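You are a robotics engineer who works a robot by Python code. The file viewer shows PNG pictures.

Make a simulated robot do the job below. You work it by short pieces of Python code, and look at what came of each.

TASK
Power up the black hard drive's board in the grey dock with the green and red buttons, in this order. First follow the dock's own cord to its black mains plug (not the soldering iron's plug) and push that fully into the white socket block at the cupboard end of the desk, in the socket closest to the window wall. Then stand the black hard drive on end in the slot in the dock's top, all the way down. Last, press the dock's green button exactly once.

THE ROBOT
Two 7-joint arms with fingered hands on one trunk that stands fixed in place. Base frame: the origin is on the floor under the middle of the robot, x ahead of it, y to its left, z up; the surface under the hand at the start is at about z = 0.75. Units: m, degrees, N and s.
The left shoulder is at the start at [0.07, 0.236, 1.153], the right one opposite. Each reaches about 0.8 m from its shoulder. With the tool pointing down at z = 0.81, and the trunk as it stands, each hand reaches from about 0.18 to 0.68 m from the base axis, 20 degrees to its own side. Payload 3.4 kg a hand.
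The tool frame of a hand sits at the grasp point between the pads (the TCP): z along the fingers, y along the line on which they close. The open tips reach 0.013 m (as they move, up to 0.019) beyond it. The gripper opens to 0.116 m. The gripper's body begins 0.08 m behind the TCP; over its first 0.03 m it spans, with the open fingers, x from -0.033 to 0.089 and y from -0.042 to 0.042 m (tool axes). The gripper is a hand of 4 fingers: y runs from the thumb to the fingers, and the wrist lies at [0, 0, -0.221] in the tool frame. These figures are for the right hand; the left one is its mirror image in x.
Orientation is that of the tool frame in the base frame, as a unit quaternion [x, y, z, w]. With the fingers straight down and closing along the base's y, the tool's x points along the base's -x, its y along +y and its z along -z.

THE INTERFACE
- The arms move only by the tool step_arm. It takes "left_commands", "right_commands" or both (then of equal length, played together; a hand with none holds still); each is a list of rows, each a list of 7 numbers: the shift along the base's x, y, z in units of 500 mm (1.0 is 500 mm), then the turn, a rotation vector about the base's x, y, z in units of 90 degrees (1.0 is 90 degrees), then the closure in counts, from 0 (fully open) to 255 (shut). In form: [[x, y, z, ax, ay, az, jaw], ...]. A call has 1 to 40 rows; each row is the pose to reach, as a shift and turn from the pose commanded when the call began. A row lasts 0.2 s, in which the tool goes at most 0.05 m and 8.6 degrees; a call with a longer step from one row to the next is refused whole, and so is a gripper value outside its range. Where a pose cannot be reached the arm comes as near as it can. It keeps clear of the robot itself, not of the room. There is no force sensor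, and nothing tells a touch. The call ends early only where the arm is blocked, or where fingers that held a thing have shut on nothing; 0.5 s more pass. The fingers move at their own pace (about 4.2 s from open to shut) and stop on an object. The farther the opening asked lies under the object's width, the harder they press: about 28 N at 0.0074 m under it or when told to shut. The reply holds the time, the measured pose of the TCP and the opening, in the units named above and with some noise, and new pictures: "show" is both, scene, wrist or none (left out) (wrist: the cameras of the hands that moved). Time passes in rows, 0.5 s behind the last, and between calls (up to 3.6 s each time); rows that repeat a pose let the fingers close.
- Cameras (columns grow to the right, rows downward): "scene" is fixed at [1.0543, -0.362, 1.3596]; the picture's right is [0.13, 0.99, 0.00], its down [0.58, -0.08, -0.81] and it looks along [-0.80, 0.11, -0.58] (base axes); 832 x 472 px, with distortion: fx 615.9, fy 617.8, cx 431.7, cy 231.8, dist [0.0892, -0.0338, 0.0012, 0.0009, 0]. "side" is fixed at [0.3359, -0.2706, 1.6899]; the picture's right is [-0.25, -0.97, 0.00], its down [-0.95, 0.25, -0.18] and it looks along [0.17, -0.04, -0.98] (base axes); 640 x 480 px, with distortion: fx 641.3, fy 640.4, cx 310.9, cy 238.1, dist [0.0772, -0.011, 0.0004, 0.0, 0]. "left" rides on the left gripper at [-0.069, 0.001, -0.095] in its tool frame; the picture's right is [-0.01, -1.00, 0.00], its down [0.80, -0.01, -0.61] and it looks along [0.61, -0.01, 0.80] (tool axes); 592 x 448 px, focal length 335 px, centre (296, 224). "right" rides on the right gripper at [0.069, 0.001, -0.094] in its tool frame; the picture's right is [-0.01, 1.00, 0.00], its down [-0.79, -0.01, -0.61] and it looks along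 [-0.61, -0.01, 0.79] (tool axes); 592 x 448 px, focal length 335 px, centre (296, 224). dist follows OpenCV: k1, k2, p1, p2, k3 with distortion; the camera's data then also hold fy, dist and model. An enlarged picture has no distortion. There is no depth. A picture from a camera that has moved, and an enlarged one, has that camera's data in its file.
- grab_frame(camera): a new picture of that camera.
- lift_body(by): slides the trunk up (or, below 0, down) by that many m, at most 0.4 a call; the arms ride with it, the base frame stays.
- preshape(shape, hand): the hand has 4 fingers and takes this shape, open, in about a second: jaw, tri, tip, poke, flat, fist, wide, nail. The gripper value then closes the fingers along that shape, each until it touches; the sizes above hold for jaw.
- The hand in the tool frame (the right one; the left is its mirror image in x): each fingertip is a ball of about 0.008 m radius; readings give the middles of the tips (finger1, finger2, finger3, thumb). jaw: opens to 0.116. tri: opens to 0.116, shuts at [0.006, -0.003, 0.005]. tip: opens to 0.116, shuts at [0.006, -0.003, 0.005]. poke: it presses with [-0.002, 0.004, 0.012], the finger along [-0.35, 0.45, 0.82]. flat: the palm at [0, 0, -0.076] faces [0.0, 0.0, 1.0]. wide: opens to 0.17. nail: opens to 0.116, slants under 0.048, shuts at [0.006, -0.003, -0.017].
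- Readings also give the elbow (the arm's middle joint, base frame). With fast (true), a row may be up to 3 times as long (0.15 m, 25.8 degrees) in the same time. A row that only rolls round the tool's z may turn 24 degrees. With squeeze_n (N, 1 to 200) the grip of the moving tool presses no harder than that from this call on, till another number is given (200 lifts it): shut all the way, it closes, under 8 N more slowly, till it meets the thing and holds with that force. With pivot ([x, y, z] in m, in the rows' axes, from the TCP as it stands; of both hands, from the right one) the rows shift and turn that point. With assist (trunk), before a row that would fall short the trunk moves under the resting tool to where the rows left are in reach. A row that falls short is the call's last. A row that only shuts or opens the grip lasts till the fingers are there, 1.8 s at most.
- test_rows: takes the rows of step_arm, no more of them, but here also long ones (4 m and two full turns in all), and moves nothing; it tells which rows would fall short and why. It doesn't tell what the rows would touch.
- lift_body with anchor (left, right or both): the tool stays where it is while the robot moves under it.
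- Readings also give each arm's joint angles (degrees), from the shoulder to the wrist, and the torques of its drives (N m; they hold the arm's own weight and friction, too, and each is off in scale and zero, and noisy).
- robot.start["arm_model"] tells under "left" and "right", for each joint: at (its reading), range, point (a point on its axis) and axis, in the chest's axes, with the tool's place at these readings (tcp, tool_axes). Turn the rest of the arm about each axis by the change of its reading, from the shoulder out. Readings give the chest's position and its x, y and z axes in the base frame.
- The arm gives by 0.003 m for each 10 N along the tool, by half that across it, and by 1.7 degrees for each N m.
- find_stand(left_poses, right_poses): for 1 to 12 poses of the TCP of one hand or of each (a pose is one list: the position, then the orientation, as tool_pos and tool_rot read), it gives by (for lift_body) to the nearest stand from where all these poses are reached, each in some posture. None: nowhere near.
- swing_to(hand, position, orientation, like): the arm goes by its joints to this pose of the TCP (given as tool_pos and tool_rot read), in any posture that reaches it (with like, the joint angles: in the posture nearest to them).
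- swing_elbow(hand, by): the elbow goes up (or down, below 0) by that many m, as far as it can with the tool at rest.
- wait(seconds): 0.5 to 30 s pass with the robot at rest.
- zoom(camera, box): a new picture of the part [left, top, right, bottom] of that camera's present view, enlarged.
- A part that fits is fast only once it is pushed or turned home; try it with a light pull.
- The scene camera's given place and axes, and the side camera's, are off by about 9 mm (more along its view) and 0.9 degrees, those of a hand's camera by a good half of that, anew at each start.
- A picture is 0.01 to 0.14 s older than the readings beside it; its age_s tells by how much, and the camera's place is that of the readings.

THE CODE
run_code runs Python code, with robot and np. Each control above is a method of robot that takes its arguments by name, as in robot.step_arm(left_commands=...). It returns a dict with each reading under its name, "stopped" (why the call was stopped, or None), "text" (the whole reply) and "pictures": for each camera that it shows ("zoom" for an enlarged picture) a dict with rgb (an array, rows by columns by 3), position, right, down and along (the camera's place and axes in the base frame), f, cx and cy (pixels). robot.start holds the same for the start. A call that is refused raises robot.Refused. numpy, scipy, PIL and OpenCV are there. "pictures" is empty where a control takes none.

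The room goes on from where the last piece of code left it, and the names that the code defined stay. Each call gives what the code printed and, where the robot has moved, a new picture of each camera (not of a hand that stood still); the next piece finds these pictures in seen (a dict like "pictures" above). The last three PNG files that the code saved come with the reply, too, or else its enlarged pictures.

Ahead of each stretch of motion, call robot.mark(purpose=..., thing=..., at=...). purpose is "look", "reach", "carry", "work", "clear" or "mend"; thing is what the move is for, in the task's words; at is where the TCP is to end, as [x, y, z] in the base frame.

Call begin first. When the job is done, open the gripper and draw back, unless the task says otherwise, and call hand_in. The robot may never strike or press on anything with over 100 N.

Request:
begin()

```text
The code runs in /workdir/runs/start0.
time_s: 0.0
left_tool_pos: [0.5269, -0.0118, 0.997]
left_tool_rot: [-0.001, 1.0, 0.001, -0.002]
left_gripper_width: 0.116
left_shape: jaw
left_fingertips: [[-0.0191, 0.0658, 0.0053], [0.019, 0.0657, 0.0045], [0.0189, -0.0666, 0.0047], [-0.0192, -0.0659, 0.0047]]
left_joint angles: [91.7, 4.6, -79.1, 63.5, -93.5, 100.6, -31.3]
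left_joint torques: [13.31, -0.08, 7.16, 0.81, -0.06, -0.14, -0.09]
left_elbow: [0.3437, 0.2299, 1.1633]
right_tool_pos: [0.2891, -0.4129, 1.0919]
right_tool_rot: [0.0, 1.0, 0.001, -0.001]
right_gripper_width: 0.1157
right_shape: jaw
right_fingertips: [[0.0192, 0.0662, 0.005], [-0.0189, 0.0671, 0.0045], [-0.0191, -0.0662, 0.0053], [0.0191, -0.0655, 0.0054]]
right_joint angles: [35.8, 135.0, -24.0, 124.1, -49.8, 85.8, 99.1]
right_joint torques: [1.66, 5.95, 4.12, -3.66, 0.01, 0.0, 0.03]
right_elbow: [-0.0146, -0.4396, 1.3205]
trunk travel left (down, up): [-0.659, 0.281]
chest position: [0.0018, -0.0025, 1.1534]
chest axes: [[1.0, -0.0004, -0.0021], [0.0004, 1.0, 0.0015], [0.0021, -0.0015, 1.0]]
at 0 s; pictures: scene, right, left, side
```

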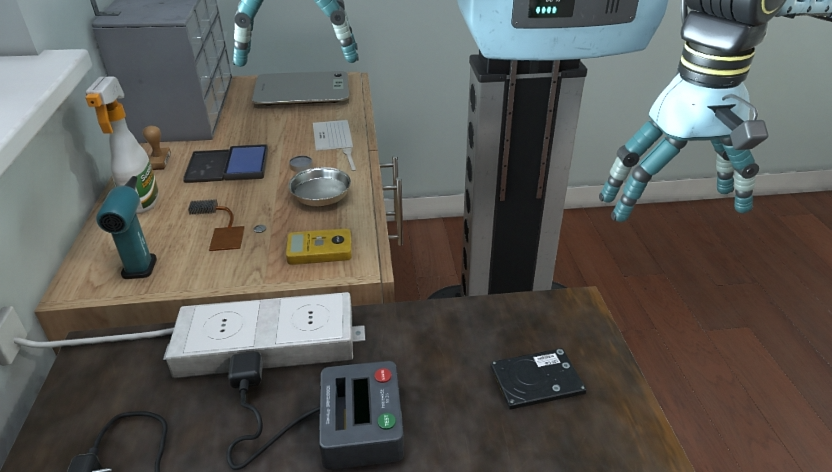

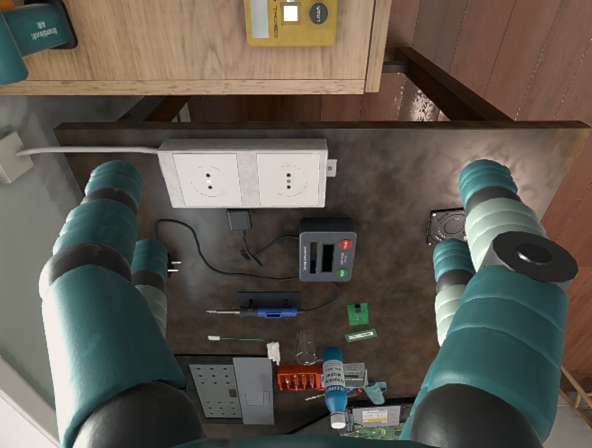

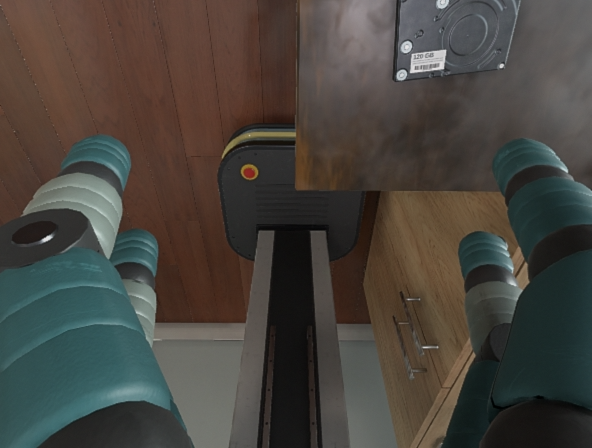

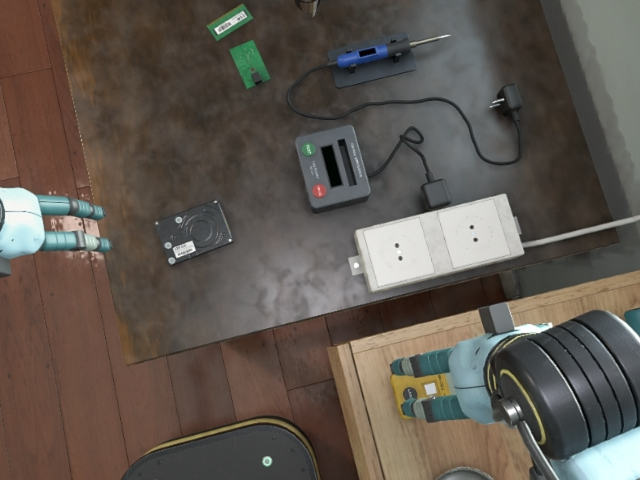

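```python
import json
print(robot.start.keys())
print(robot.start['arm_model'])
for k,p in robot.start['pictures'].items():
    print(k,{a:(b if a!='rgb' else b.shape) for a,b in p.items()})
z1=robot.zoom(camera='side',box=[340,100,540,300])
z2=robot.zoom(camera='scene',box=[150,270,430,472])
z3=robot.zoom(camera='right',box=[150,120,370,300])
for z in (z1,z2,z3):
    p=z['pictures']['zoom'];print({a:(b if a!='rgb' else b.shape) for a,b in p.items()})
```

```text
dict_keys(['stopped', 'text', 'time_s', 'left_tool_pos', 'left_tool_rot', 'left_gripper_width', 'left_shape', 'left_fingertips', 'left_joint angles', 'left_joint torques', 'left_elbow', 'right_tool_pos', 'right_tool_rot', 'right_gripper_width', 'right_shape', 'right_fingertips', 'right_joint angles', 'right_joint torques', 'right_elbow', 'trunk travel left (down, up)', 'chest position', 'chest axes', 'pictures', 'arm_model'])
{'left': {'at': [91.65, 4.64, -79.08, 63.55, -93.52, 100.57, -31.29], 'range': [[-66.0, 170.0], [-23.0, 147.0], [-147.0, 147.0], [2.0, 144.0], [-164.0, 164.0], [-115.0, 115.0], [-172.0, 172.0]], 'point': [[0.0676, 0.1709, 0.0], [0.0676, 0.2378, -0.0001], [0.1493, 0.2444, 0.0024], [0.3421, 0.2319, 0.0138], [0.4163, 0.1649, 0.0303], [0.5215, -0.0085, 0.0688], [0.5216, -0.0086, 0.0138]], 'axis': [[0.0, -1.0, 0.0015], [-0.0309, 0.0015, 0.9995], [-0.9962, -0.0809, -0.0307], [0.0457, -0.1903, -0.9807], [-0.5096, 0.8399, -0.1867], [0.8547, 0.519, 0.0018], [-0.0032, 0.0019, 1.0]], 'slides': [False, False, False, False, False, False, False], 'tcp': [0.5222, -0.0089, -0.1526], 'tool_axes': [[-1.0, 0.0004, -0.0032], [0.0004, 1.0, -0.0019], [0.0032, -0.0019, -1.0]]}, 'right': {'at': [35.8, 135.04, -23.99, 124.06, -49.8, 85.82, 99.11], 'range': [[-66.0, 170.0], [-23.0, 147.0], [-147.0, 147.0], [2.0, 144.0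], [-164.0, 164.0], [-115.0, 115.0], [-172.0, 172.0]], 'point': [[0.0676, -0.1675, 0.0005], [0.0676, -0.2344, 0.0006], [0.0335, -0.2923, 0.0477], [-0.0199, -0.4357, 0.1663], [0.0805, -0.4418, 0.178], [0.2838, -0.4093, 0.1636], [0.284, -0.4094, 0.1086]], 'axis': [[0.0, -1.0, 0.0015], [-0.8098, -0.0009, -0.5867], [-0.4151, -0.7058, 0.574], [-0.0495, 0.6475, 0.7604], [0.9851, 0.1574, -0.0699], [-0.1579, 0.9875, -0.0023], [0.0033, -0.0018, -1.0]], 'slides': [False, False, False, False, False, False, False], 'tcp': [0.2845, -0.4097, -0.0579], 'tool_axes': [[-1.0, 0.0004, -0.0033], [0.0004, 1.0, -0.0018], [0.0033, -0.0018, -1.0]]}}
scene {'position': array([ 1.0543, -0.362 ,  1.3596]), 'right': array([0.1339, 0.991 , 0.    ]), 'down': array([ 0.5794, -0.0783, -0.8113]), 'along': array([-0.804 ,  0.1086, -0.5846]), 'f': 615.9, 'cx': 431.7, 'cy': 231.8, 'fy': 617.8, 'dist': array([ 0.0892, -0.0338,  0.0012,  0.0009,  0.    ]), 'model': 'radial', 'age_s': 0.071, 'rgb': (472, 832, 3)}
right {'position': array([ 0.2191, -0.4123,  1.1867]), 'right': array([0.0093, 1.    , 0.0022]), 'down': array([ 0.7971, -0.0087,  0.6038]), 'along': array([ 0.6038, -0.0038, -0.7972]), 'f': 335.4, 'cx': 296.0, 'cy': 224.0, 'age_s': 0.046, 'rgb': (448, 592, 3)}
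left {'position': array([ 0.5978, -0.012 ,  1.0922]), 'right': array([ 0.0099, -1.    , -0.001 ]), 'down': array([-0.7943, -0.0084,  0.6075]), 'along': array([-0.6075, -0.0052, -0.7943]), 'f': 335.4, 'cx': 296.0, 'cy': 224.0, 'age_s': 0.048, 'rgb': (448, 592, 3)}
side {'position': array([ 0.3359, -0.2706,  1.6899]), 'right': array([-0.2504, -0.9681,  0.    ]), 'down': array([-0.953 ,  0.2465, -0.1763]), 'along': array([ 0.1706, -0.0441, -0.9843]), 'f': 641.3, 'cx': 310.9, 'cy': 238.1, 'fy': 640.4, 'dist': array([ 0.0772, -0.011 ,  0.0004,  0.    ,  0.    ]), 'model': 'radial', 'age_s': 0.062, 'rgb': (480, 640, 3)}
{'position': array([ 0.3359, -0.2706,  1.6899]), 'right': array([-0.2504, -0.9681,  0.    ]), 'down': array([-0.953 ,  0.2465, -0.1763]), 'along': array([ 0.1706, -0.0441, -0.9843]), 'f': 1541.4, 'cx': 12.4, 'cy': 331.1, 'age_s': 0.062, 'rgb': (480, 640, 3)}
{'position': array([ 1.0543, -0.362 ,  1.3596]), 'right': array([0.1339, 0.991 , 0.    ]), 'down': array([ 0.5794, -0.0783, -0.8113]), 'along': array([-0.804 ,  0.1086, -0.5846]), 'f': 1466.4, 'cx': 748.1, 'cy': -88.9, 'age_s': 0.071, 'rgb': (474, 832, 3)}
{'position': array([ 0.2191, -0.4123,  1.1867]), 'right': array([0.0093, 1.    , 0.0022]), 'down': array([ 0.7971, -0.0087,  0.6038]), 'along': array([ 0.6038, -0.0038, -0.7972]), 'f': 834.7, 'cx': 385.6, 'cy': 258.8, 'age_s': 0.046, 'rgb': (448, 592, 3)}
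at 0 s; pictures: 002_zoom.png, 003_zoom.png, 004_zoom.png
```

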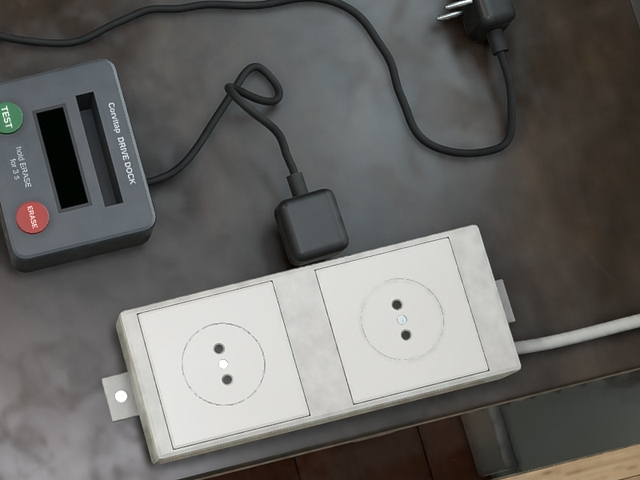

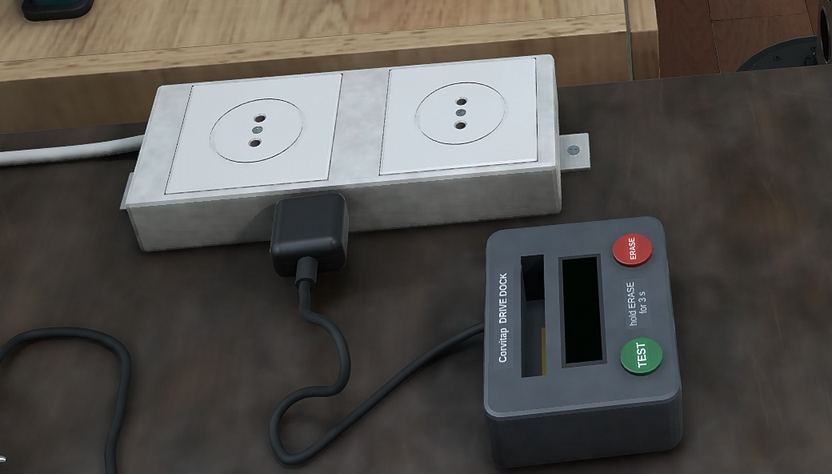

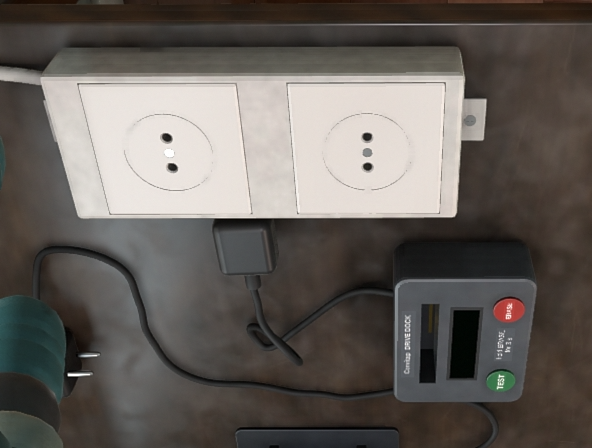

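```python
Z={}
Z['side_plug']=robot.zoom(camera='side',box=[385,155,491,235])['pictures']['zoom']
Z['scene_plug']=robot.zoom(camera='scene',box=[180,330,319,409])['pictures']['zoom']
Z['right_plug']=robot.zoom(camera='right',box=[190,185,289,260])['pictures']['zoom']
```

```text
at 0 s; pictures: 005_zoom.png, 006_zoom.png, 007_zoom.png
```

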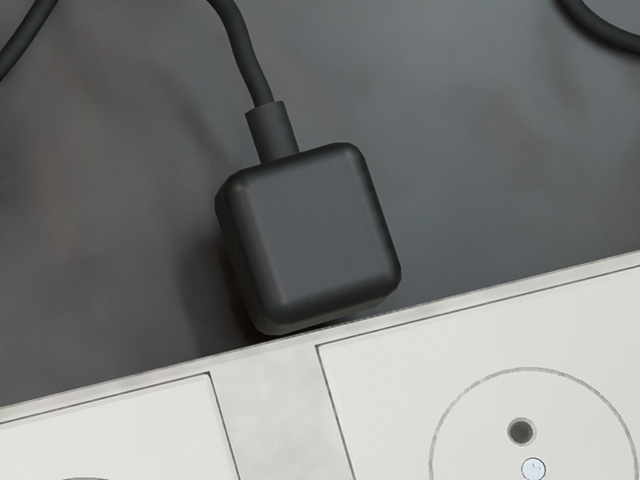

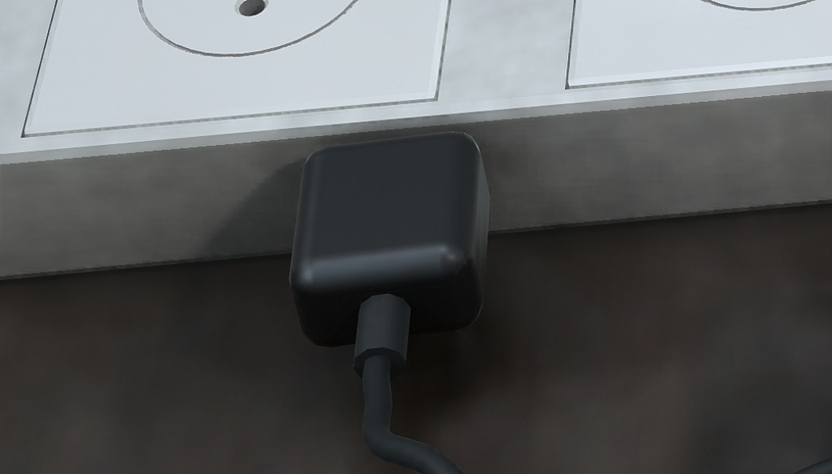

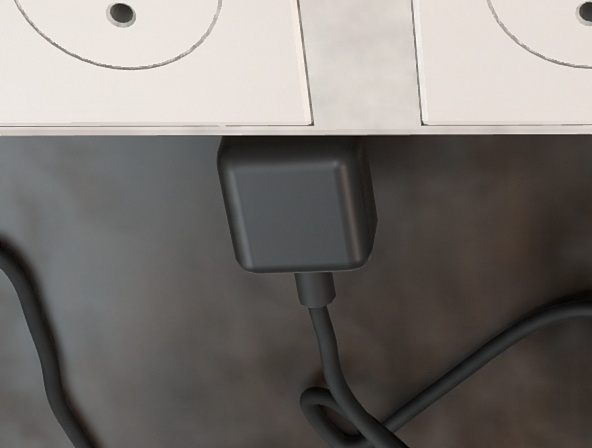

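```python
Z['side_plug2']=robot.zoom(camera='side',box=[455,60,561,140])['pictures']['zoom']
Z['scene_plug2']=robot.zoom(camera='scene',box=[40,393,179,472])['pictures']['zoom']
Z['right_plug2']=robot.zoom(camera='right',box=[120,225,219,300])['pictures']['zoom']
```

```text
at 0 s; pictures: 008_zoom.png, 009_zoom.png, 010_zoom.png
```

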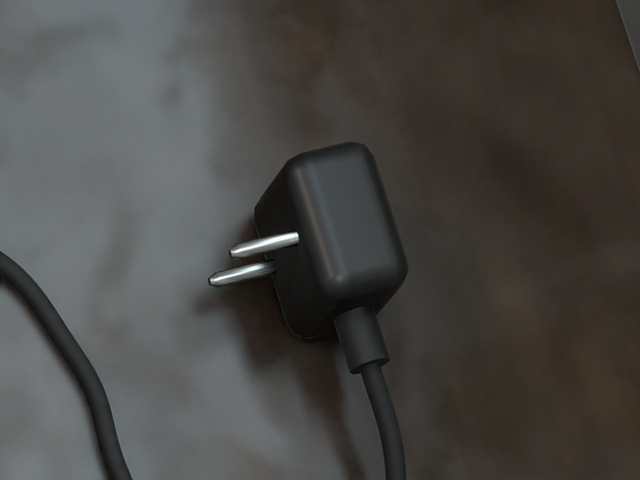

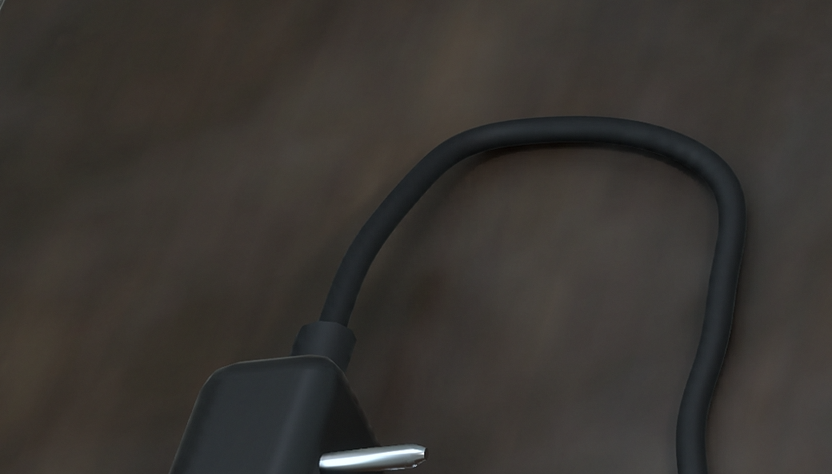

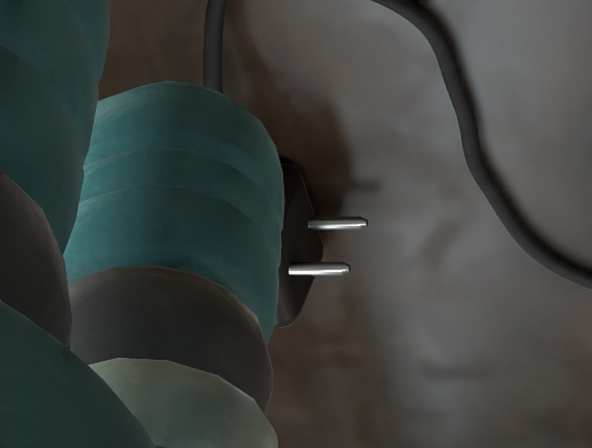

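```python
Z['side_dock']=robot.zoom(camera='side',box=[270,120,398,216])['pictures']['zoom']
Z['scene_dock']=robot.zoom(camera='scene',box=[270,355,476,472])['pictures']['zoom']
Z['right_dock']=robot.zoom(camera='right',box=[278,212,377,287])['pictures']['zoom']
```

```text
at 0 s; pictures: 011_zoom.png, 012_zoom.png, 013_zoom.png
```

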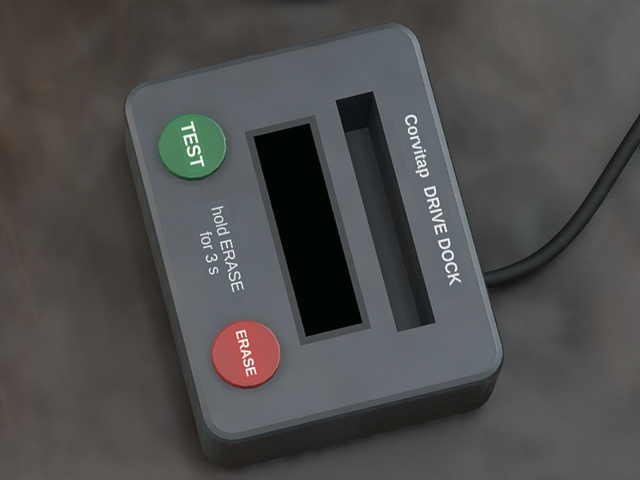

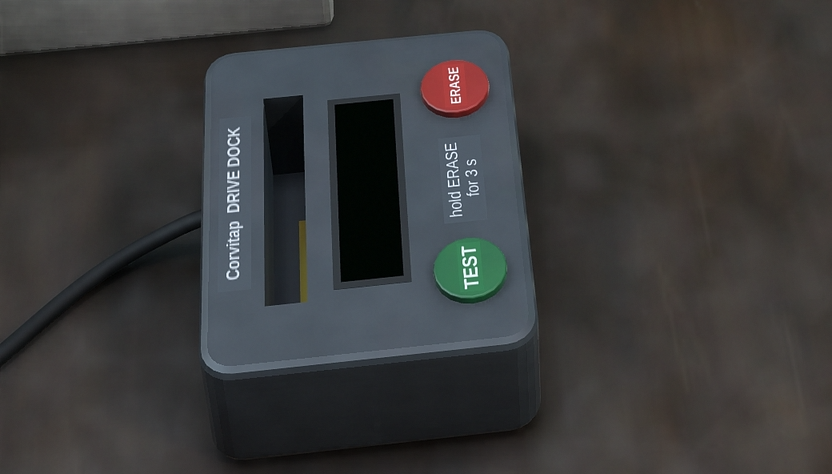

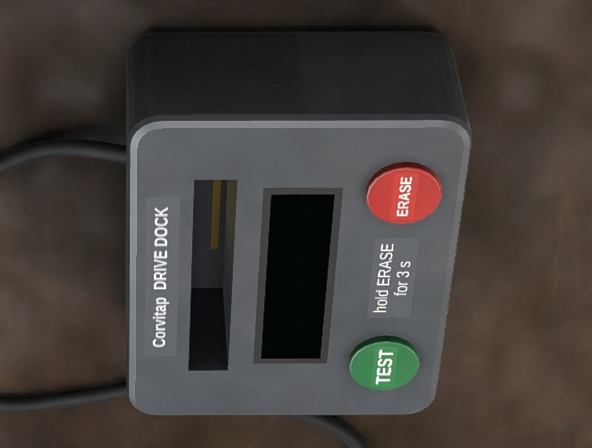

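```python
Z['side_hd']=robot.zoom(camera='side',box=[140,192,247,272])['pictures']['zoom']
Z['scene_hd']=robot.zoom(camera='scene',box=[468,338,607,417])['pictures']['zoom']
Z['left_hd']=robot.zoom(camera='left',box=[380,0,535,117])['pictures']['zoom']
```

```text
at 0 s; pictures: 014_zoom.png, 015_zoom.png, 016_zoom.png
```

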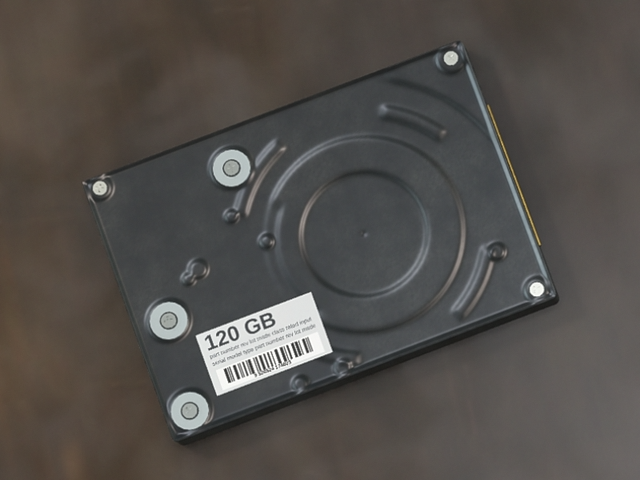

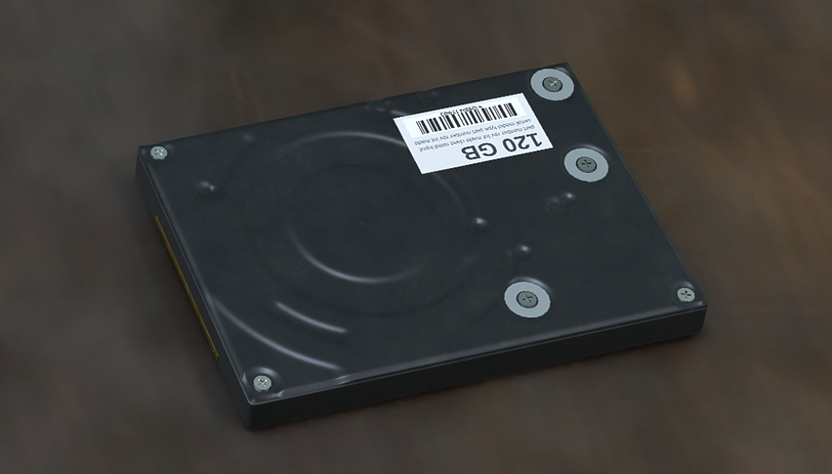

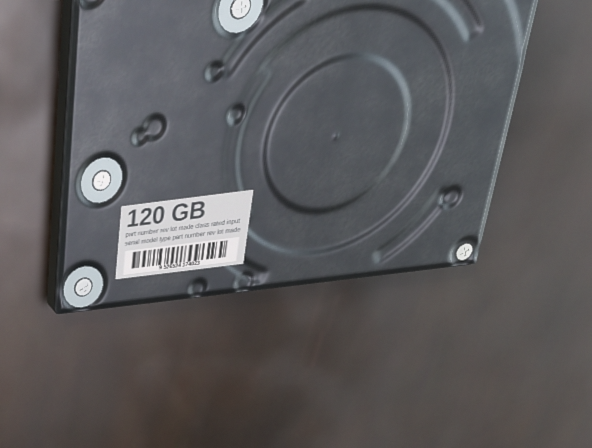

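```python
Z['side_sock']=robot.zoom(camera='side',box=[425,190,531,270])['pictures']['zoom']
Z['scene_sock']=robot.zoom(camera='scene',box=[155,290,294,369])['pictures']['zoom']
Z['right_sock']=robot.zoom(camera='right',box=[158,138,257,213])['pictures']['zoom']
Z['side_a']=z1['pictures']['zoom'];Z['scene_a']=z2['pictures']['zoom'];Z['right_a']=z3['pictures']['zoom']
import cv2
from PIL import Image
from scipy.spatial.transform import Rotation as R
from scipy.optimize import least_squares
np.set_printoptions(precision=4,suppress=True,linewidth=150)
def ray(p,u,v):
    fx=p['f'];fy=p.get('fy',fx)
    if 'dist' in p and p['dist'] is not None:
        K=np.array([[fx,0,p['cx']],[0,fy,p['cy']],[0,0,1]])
        x,y=cv2.undistortPoints(np.array([[[u,v]]],float),K,np.array(p['dist'],float))[0,0]
    else:
        x=(u-p['cx'])/fx;y=(v-p['cy'])/fy
    d=np.array(p['along'])+x*np.array(p['right'])+y*np.array(p['down'])
    return np.array(p['position'],float),d/np.linalg.norm(d)
def onz(p,u,v,z):
    o,d=ray(p,u,v);return o+d*(z-o[2])/d[2]
def proj(p,X):
    X=np.atleast_2d(X)-np.array(p['position'])
    c=np.stack([X@np.array(p['right']),X@np.array(p['down']),X@np.array(p['along'])],1)
    fx=p['f'];fy=p.get('fy',fx)
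    x=c[:,0]/c[:,2];y=c[:,1]/c[:,2]
    if 'dist' in p:
        k1,k2,p1,p2,k3=p['dist'];r2=x*x+y*y;g=1+k1*r2+k2*r2*r2+k3*r2**3
        x,y=x*g+2*p1*x*y+p2*(r2+2*x*x),y*g+p1*(r2+2*y*y)+2*p2*x*y
    return np.stack([fx*x+p['cx'],fy*y+p['cy']],1)
def tri(obs):
    A=np.zeros((3,3));b=np.zeros(3);rs=[]
    for p,u,v in obs:
        o,d=ray(p,u,v);M=np.eye(3)-np.outer(d,d);A+=M;b+=M@o;rs.append((o,d))
    X=np.linalg.solve(A,b)
    return X,np.array([np.linalg.norm(np.cross(X-o,d)) for o,d in rs])
import os;print(os.getcwd(),os.listdir('.'))
```

```text
/workdir/runs/start0 ['now.json', '.link', '.new', '.mark', '.shown', 'printed.txt', 'pics']
at 0 s; pictures: 017_zoom.png, 018_zoom.png, 019_zoom.png
```

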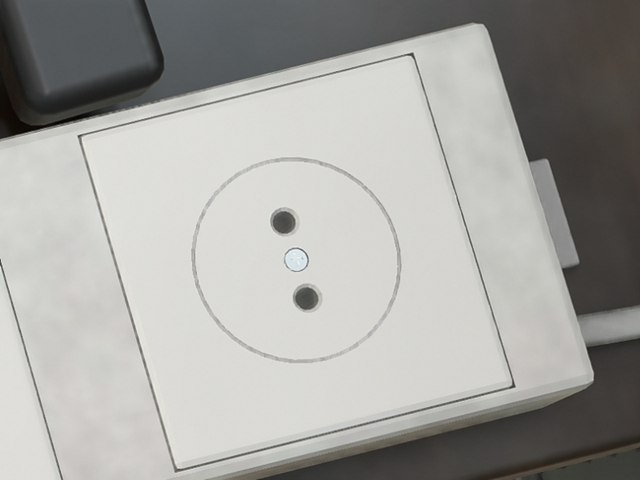

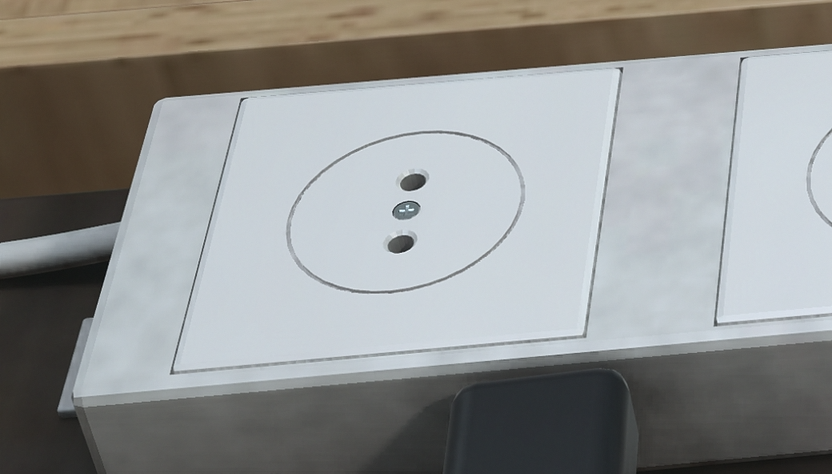

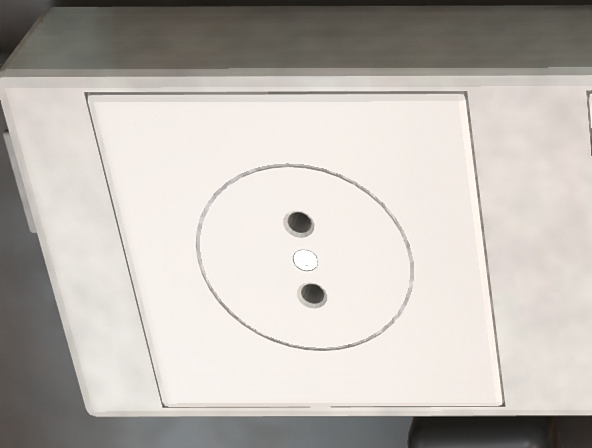

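```python
Z['side_lh']=robot.zoom(camera='side',box=[30,185,137,265])['pictures']['zoom']
Z['scene_lh']=robot.zoom(camera='scene',box=[590,130,775,235])['pictures']['zoom']
Z['scene_rh']=robot.zoom(camera='scene',box=[222,0,372,85])['pictures']['zoom']
S=robot.start
def tips(r,h):
    return np.array(r[h+'_tool_pos'])+R.from_quat(r[h+'_tool_rot']).apply(np.array(r[h+'_fingertips']))
print(proj(Z['side_lh'],tips(S,'left')))
print(proj(Z['scene_lh'],tips(S,'left')))
print(proj(Z['scene_rh'],tips(S,'right')))
print(proj(S['pictures']['left'],tips(S,'left')))
print(proj(S['pictures']['right'],tips(S,'right')))
```

```text
[[-325.6578  335.0242]
 [-293.3176  534.1895]
 [ 423.6385  352.6321]
 [ 379.5255  156.9625]]
[[739.1512 338.4994]
 [655.8661 252.0021]
 [147.1254 292.5334]
 [211.9969 379.76  ]]
[[771.031  259.7668]
 [782.3928 316.7858]
 [163.3425 351.5179]
 [183.2971 289.8499]]
[[ 95.1771 162.6351]
 [128.3801 250.4796]
 [460.02   251.6637]
 [492.7849 165.8202]]
[[497.1108 162.1914]
 [465.8894 250.2674]
 [130.3264 251.6636]
 [ 96.944  165.2896]]
at 0 s; pictures: 020_zoom.png, 021_zoom.png, 022_zoom.png
```

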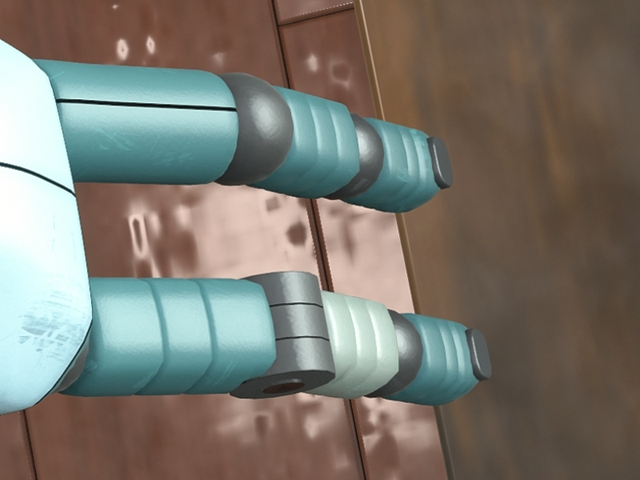

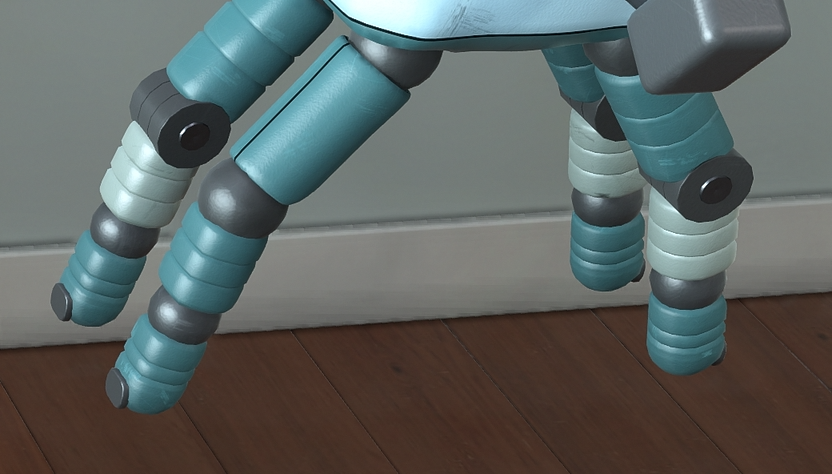

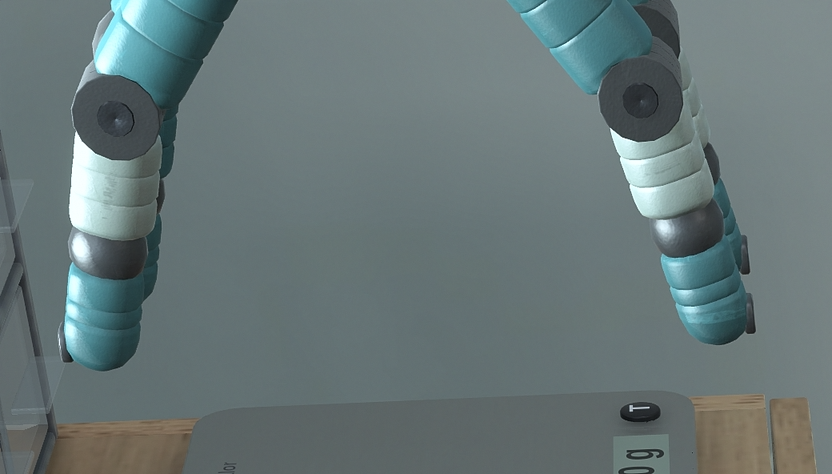

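```python
for k in ('scene','side','left','right'): Z[k+'_0']=S['pictures'][k]
OBS={
'holeA':[('side_sock',307,297),('scene_sock',412.5,180),('right_sock',298.5,224)],
'holeB':[('side_sock',284.5,221),('scene_sock',400,241.5),('right_sock',312,295)],
'screw':[('side_sock',296,259.5),('scene_sock',406,210),('right_sock',305.5,260)],
'pl_pp':[('side_sock',79,135),('scene_sock',587,337),('right_sock',505,406)],
'pl_pm':[('side_sock',413,54),('scene_sock',171,374),('right_sock',162,407)],
'pl_mm':[('side_sock',515,387),('scene_sock',241,98),('right_sock',85,92.5)],
'pl_mp':[('side_sock',176,471),('scene_sock',622,68),('right_sock',467,92)],
'sl_pp':[('side_dock',335,100),('scene_dock',307.5,301.5),('right_dock',228,370)],
'sl_pm':[('side_dock',373.5,91.5),('scene_dock',264.5,305.5),('right_dock',188,370)],
'sl_mm':[('side_dock',435.5,322.5),('scene_dock',263.5,98.5),('right_dock',194,180)],
'sl_mp':[('side_dock',397,332),('scene_dock',303,95.5),('right_dock',238,180)],
'di_pp':[('side_dock',253,136),('scene_dock',403.5,276),('right_dock',320.5,358.5)],
'di_pm':[('side_dock',310,123),('scene_dock',340,282),('right_dock',260.5,358.5)],
'di_mm':[('side_dock',362.5,323),('scene_dock',334,104),('right_dock',271,194.5)],
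'di_mp':[('side_dock',306,337),('scene_dock',393.5,99),('right_dock',335,194.5)],
'green':[('side_dock',192.5,145.5),('scene_dock',470.5,267.5),('right_dock',385,366)],
'red':[('side_dock',246.5,353),('scene_dock',455,86),('right_dock',404.5,196)],
's1':[('side_hd',100,188),('scene_hd',686,294.5)],
's2':[('side_hd',232,167),('scene_hd',527,299),('left_hd',240,8)],
's3':[('side_hd',168.5,320),('scene_hd',586,164),('left_hd',101.5,180)],
's4':[('side_hd',190,410),('scene_hd',552.5,84),('left_hd',83,287)],
's5':[('side_hd',451,58.5),('scene_hd',262,383)],
's6':[('side_hd',537,289),('scene_hd',159,152.5),('left_hd',464,252)],
'sc':[('side_hd',365,233),('scene_hd',361,224),('left_hd',336,136)],
'h2B':[('side_a',219,348),('scene_a',460,125),('right_a',367.5,167.5)],
'h2A':[('side_a',227,379.5),('scene_a',461,101),('right_a',367,137.5)],
'tab':[('side_a',121,397),('scene_a',573.5,150),('right_a',470,120)],
}
tl=tips(S,'left');tr=tips(S,'right')
KN=[(tl[0],'scene_lh',683,341),(tl[1],'scene_lh',605,258),(tl[2],'scene_lh',93,294),(tl[3],'scene_lh',150,381),
(tr[1],'scene_rh',715,312),(tr[2],'scene_rh',103,337),(tl[2],'side_lh',440,362),(tl[3],'side_lh',400,170)]
CAMS=['scene','side','right','left']
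CAL={c:np.zeros(6) for c in CAMS}
def cor(p,cam,c=None):
    c=CAL[cam] if c is None else c
    M=np.stack([p['right'],p['down'],p['along']],1)
    U,_,Vt=np.linalg.svd(M);M=U@Vt
    q=dict(p);q['position']=np.array(p['position'])+M@c[:3]
    M2=M@R.from_rotvec(c[3:]).as_matrix()
    q['right'],q['down'],q['along']=M2.T
    return q
def C(name): return cor(Z[name],name.split('_')[0])
def bundle(extra=None):
    names=list(OBS)
    X0=np.array([tri([(C(n),u,v) for n,u,v in OBS[k]])[0] for k in names])
    def res(x):
        cal={c:x[6*i:6*i+6] for i,c in enumerate(CAMS)};X=x[24:].reshape(-1,3);r=[];cache={}
        def G(n):
            if n not in cache: cache[n]=cor(Z[n],None,cal[n.split('_')[0]])
            return cache[n]
        for k,P in zip(names,X):
            for n,u,v in OBS[k]:
                g=G(n);sig=np.hypot(0.8,0.0002*g['f']/np.linalg.norm(P-g['position'])*(2 if n[0] in 'lr' else 0.5))
                r+=list((proj(g,P)[0]-[u,v])/sig)
        for P,n,u,v in KN: r+=list((proj(G(n),P)[0]-[u,v])/5)
        for c in CAMS:
            s=1 if c in('scene','side') else .55
            r+=list(cal[c][:3]/(np.array([.005,.005,.008])*s))+list(cal[c][3:]/(np.radians(.55)*s))
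        D=dict(zip(names,X))
        for grp in (['holeA','holeB','h2A','h2B'],['pl_pp','pl_pm','pl_mm','pl_mp'],['sl_pp','sl_pm','sl_mm','sl_mp'],['s2','s3','s4'],['s1','s5','s6']):
            zz=np.array([D[g][2] for g in grp]);r+=list((zz-zz.mean())/0.0002)
        if extra: r+=list(extra(D))
        return np.array(r)
    s=least_squares(res,np.r_[np.concatenate([CAL[c] for c in CAMS]),X0.ravel()],x_scale=0.005,loss='soft_l1',f_scale=2)
    for i,c in enumerate(CAMS): CAL[c]=s.x[6*i:6*i+6]
    cov=np.linalg.inv(s.jac.T@s.jac);sd=np.sqrt(np.diag(cov))[24:].reshape(-1,3)
    print('cost',s.cost,len(s.fun),'max',np.abs(s.fun).max())
    for c in CAMS: print(c,CAL[c][:3],np.degrees(CAL[c][3:]))
    return dict(zip(names,s.x[24:].reshape(-1,3))),dict(zip(names,sd))
PT,SD=bundle()
for k in PT: print(k,PT[k],SD[k])
```

```text
cost 17.715632499478353 216 max 2.577887087157494
scene [ 0.0129 -0.0014  0.0016] [-0.1602  0.1263 -0.3009]
side [-0.0023 -0.003  -0.0001] [ 0.0204 -0.0235 -0.2533]
right [-0.0013 -0.0011 -0.011 ] [-0.3087  0.0168 -0.1038]
left [-0.0027 -0.0002  0.0015] [ 0.0207 -0.3177  0.007 ]
holeA [ 0.4362 -0.5347  0.7915] [0.0017 0.0012 0.0015]
holeB [ 0.4551 -0.5348  0.7915] [0.0017 0.0012 0.0015]
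screw [ 0.4456 -0.5348  0.7915] [0.0017 0.0012 0.0015]
pl_pp [ 0.4875 -0.4931  0.7905] [0.0015 0.0011 0.0015]
pl_pm [ 0.4869 -0.5767  0.7904] [0.0017 0.0014 0.0015]
pl_mm [ 0.4036 -0.5764  0.7905] [0.0018 0.0014 0.0015]
pl_mp [ 0.4041 -0.493   0.7905] [0.0017 0.0011 0.0015]
sl_pp [ 0.6268 -0.3818  0.7933] [0.0012 0.001  0.0014]
sl_pm [ 0.6266 -0.3933  0.7933] [0.0012 0.001  0.0014]
sl_mm [ 0.555  -0.3929  0.7934] [0.0013 0.0009 0.0014]
sl_mp [ 0.5551 -0.3815  0.7933] [0.0012 0.0009 0.0014]
di_pp [ 0.6221 -0.3559  0.7935] [0.0012 0.0009 0.0014]
di_pm [ 0.6218 -0.3729  0.7935] [0.0012 0.001  0.0014]
di_mm [ 0.5599 -0.3725  0.7938] [0.0012 0.0009 0.0014]
di_mp [ 0.56   -0.3556  0.7936] [0.0012 0.0008 0.0014]
green [ 0.6231 -0.3378  0.7954] [0.0011 0.0009 0.0014]
red [ 0.5591 -0.3376  0.7955] [0.0012 0.0008 0.0014]
s1 [ 0.5784 -0.0958  0.7607] [0.001  0.0007 0.0015]
s2 [ 0.5754 -0.1284  0.7608] [0.001  0.0007 0.0015]
s3 [ 0.5419 -0.1053  0.7608] [0.001  0.0007 0.0015]
s4 [ 0.5188 -0.1056  0.7608] [0.001  0.0007 0.0015]
s5 [ 0.5891 -0.187   0.7606] [0.001  0.0007 0.0015]
s6 [ 0.5272 -0.1945  0.7607] [0.0011 0.0006 0.0015]
sc [ 0.5513 -0.1567  0.7602] [0.001  0.0007 0.0015]
h2B [ 0.4558 -0.4252  0.7915] [0.0015 0.001  0.0015]
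h2A [ 0.4366 -0.4249  0.7915] [0.0015 0.001  0.0015]
tab [ 0.446  -0.3651  0.7548] [0.0014 0.0009 0.0017]
at 0 s; pictures: none, as the robot has not moved
```

```python
def show(p,name,box=None,k=2,gamma=0.6,pts=None,lines=None,grid=0):
    im=p['rgb'].astype(float)/255
    im=(np.clip(im,0,1)**gamma*255).astype(np.uint8)
    if box is None: box=[0,0,im.shape[1],im.shape[0]]
    im=im[box[1]:box[3],box[0]:box[2]]
    im=np.ascontiguousarray(cv2.resize(im,None,fx=k,fy=k,interpolation=cv2.INTER_CUBIC))
    T=lambda q:(int(round((q[0]-box[0]+.5)*k-.5)),int(round((q[1]-box[1]+.5)*k-.5)))
    if grid:
        for x in range((box[0]//grid+1)*grid,box[2],grid):
            cv2.putText(im,str(x),(T((x,0))[0]-10,10),0,0.35,(255,255,0),1)
            for y in range((box[1]//grid+1)*grid,box[3],grid): cv2.circle(im,T((x,y)),1,(255,255,0),-1)
        for y in range((box[1]//grid+1)*grid,box[3],grid): cv2.putText(im,str(y),(0,T((0,y))[1]+4),0,0.35,(255,255,0),1)
    if pts is not None:
        for q in pts: cv2.circle(im,T(q),2,(255,0,0),-1)
    if lines is not None:
        for L in lines: cv2.polylines(im,[np.array([T(q) for q in L])],False,(0,255,0),1,cv2.LINE_AA)
    Image.fromarray(im).save(name+'.png')
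show(Z['side_plug'],'a',[180,80,440,360],3,grid=20)
show(Z['scene_plug'],'b',[250,110,530,400],3,grid=20)
show(Z['right_plug'],'c',[190,110,410,330],4,grid=20)
```

```text
at 0 s; pictures: a.png, b.png, c.png
```

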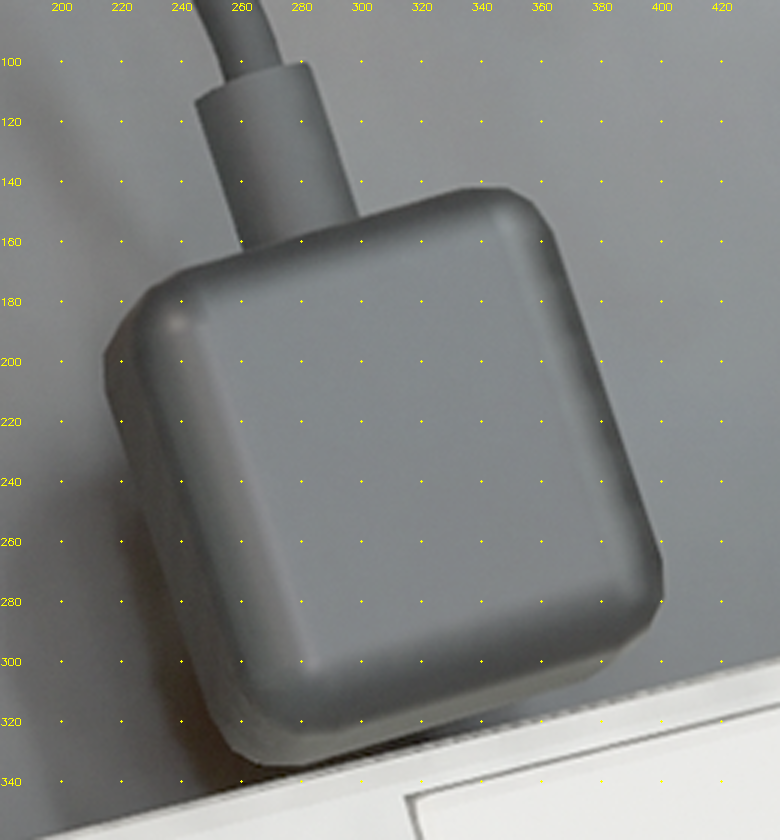

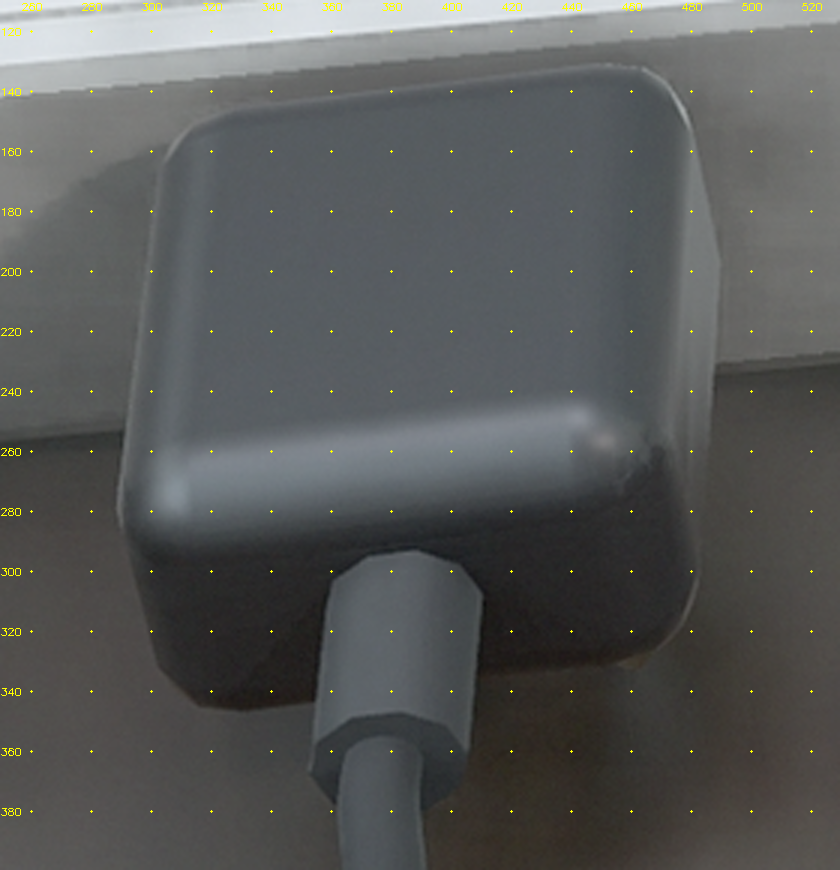

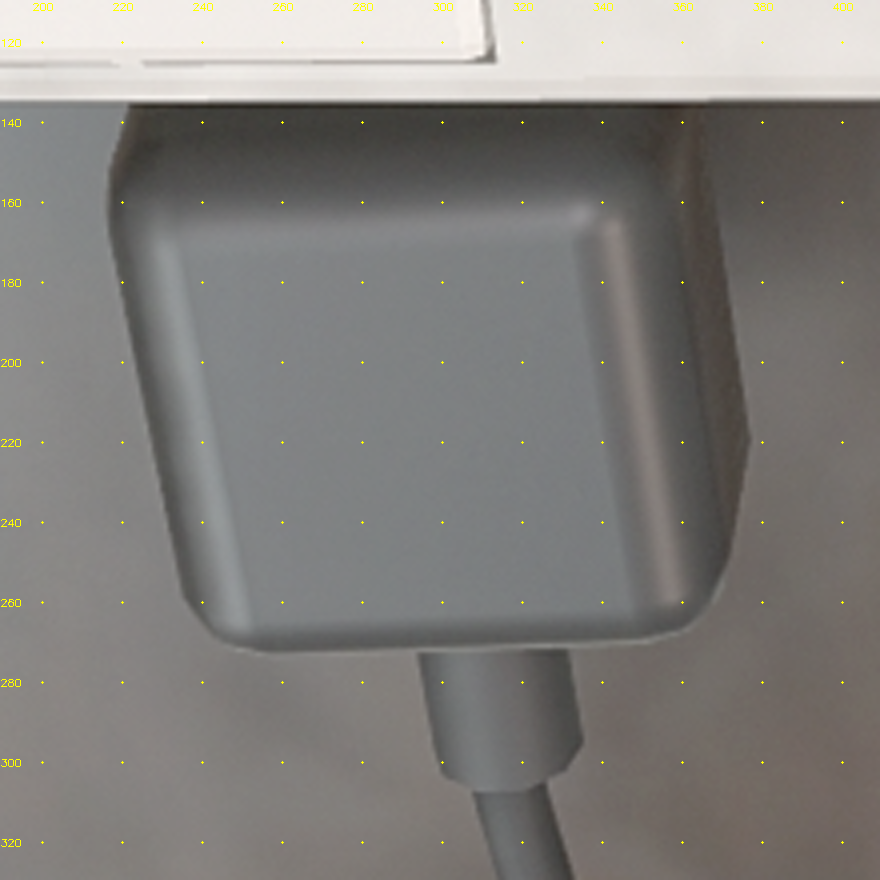

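```python
def un(box,k,P): return [((x+.5)/k-.5+box[0],(y+.5)/k-.5+box[1]) for x,y in P]
SIL={'side_plug':un([180,80],3,[(104,362),(120,320),(150,287),(185,268),(240,252),(365,216),(460,189),(510,189),(538,205),(555,235),(610,400),(661,555),(662,600),(650,628),(620,655),(585,680),(450,722),(320,763),(265,766),(232,748),(212,712),(160,560),(106,400)]),
'scene_plug':un([250,110],3,[(165,155),(185,127),(225,109),(400,88),(590,66),(645,68),(675,92),(692,130),(720,265),(712,400),(697,580),(680,630),(640,660),(520,672),(280,707),(240,710),(200,705),(160,665),(140,595),(119,510),(135,370),(150,260)]),
'right_plug':un([190,110],4,[(128,110),(109,170),(109,225),(145,410),(183,595),(210,635),(260,651),(400,648),(600,643),(660,638),(700,618),(730,565),(750,440),(728,290),(705,140)])}
def raybox(o,d,c,Rm,h):
    o2=Rm.T@(o-c);d2=Rm.T@d;t0=-o2@d2
    t=t0+np.linspace(-.04,.04,801)
    P=o2+t[:,None]*d2;q=np.abs(P)-h
    return (np.linalg.norm(np.maximum(q,0),axis=1)+np.minimum(q.max(1),0)).min()
def fitbox(SIL,x0,fix=None):
    rays=[ray(C(n),u,v) for n in SIL for u,v in SIL[n]]
    def res(x):
        if fix is not None: x=np.r_[x,fix]
        Rm=R.from_rotvec(x[3:6]).as_matrix()
        return np.array([raybox(o,d,x[:3],Rm,x[6:9]/2-x[9])-x[9] for o,d in rays])*1000
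    s=least_squares(res,x0,x_scale=[.001]*3+[.02]*3+([.001]*4 if fix is None else []),diff_step=None,loss='soft_l1',f_scale=.3)
    print('rms mm',np.sqrt(np.mean(s.fun**2)),'max',np.abs(s.fun).max())
    return s.x
xp=fitbox(SIL,np.r_[.515,-.485,.775,0,.3,0,.036,.036,.024,.005])
print(xp[:3],R.from_rotvec(xp[3:6]).as_euler('ZYX',degrees=True),xp[6:])
print(R.from_rotvec(xp[3:6]).as_matrix())
print('relief end',tri([(C('side_plug'),264,107),(C('scene_plug'),379.5,365),(C('right_plug'),316.5,294)]))
print('pin top tip',tri([(C('side_plug2'),230,252),(C('scene_plug2'),427,454),(C('right_plug2'),350,268)]))
print('pin low tip',tri([(C('side_plug2'),209,281),(C('right_plug2'),368,223)]))
print('pin low base',tri([(C('side_plug2'),275,266),(C('right_plug2'),309,225)]))
show(Z['side_plug2'],'a',[190,120,440,400],3,grid=20)
show(Z['scene_plug2'],'b',[150,300,450,474],3,grid=20)
show(Z['right_plug2'],'c',[240,140,400,340],4,grid=20)
```

```text
rms mm 0.47232815869431827 max 1.2396947834800434
[ 0.5153 -0.5012  0.7807] [ 0.641  16.7768 -1.2965] [ 0.0343  0.0341  0.0217 -0.0024]
[[ 0.9574 -0.0177  0.2883]
 [ 0.0107  0.9996  0.0259]
 [-0.2886 -0.0217  0.9572]]
relief end (array([ 0.5488, -0.5001,  0.7809]), array([0.0005, 0.0003, 0.0004]))
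pin top tip (array([ 0.6301, -0.6215,  0.7786]), array([0.0009, 0.0004, 0.0005]))
pin low tip (array([ 0.6313, -0.6223,  0.7578]), array([0.0004, 0.0004]))
pin low base (array([ 0.6306, -0.6394,  0.7592]), array([0.0002, 0.0002]))
at 0 s; pictures: a.png, b.png, c.png
```

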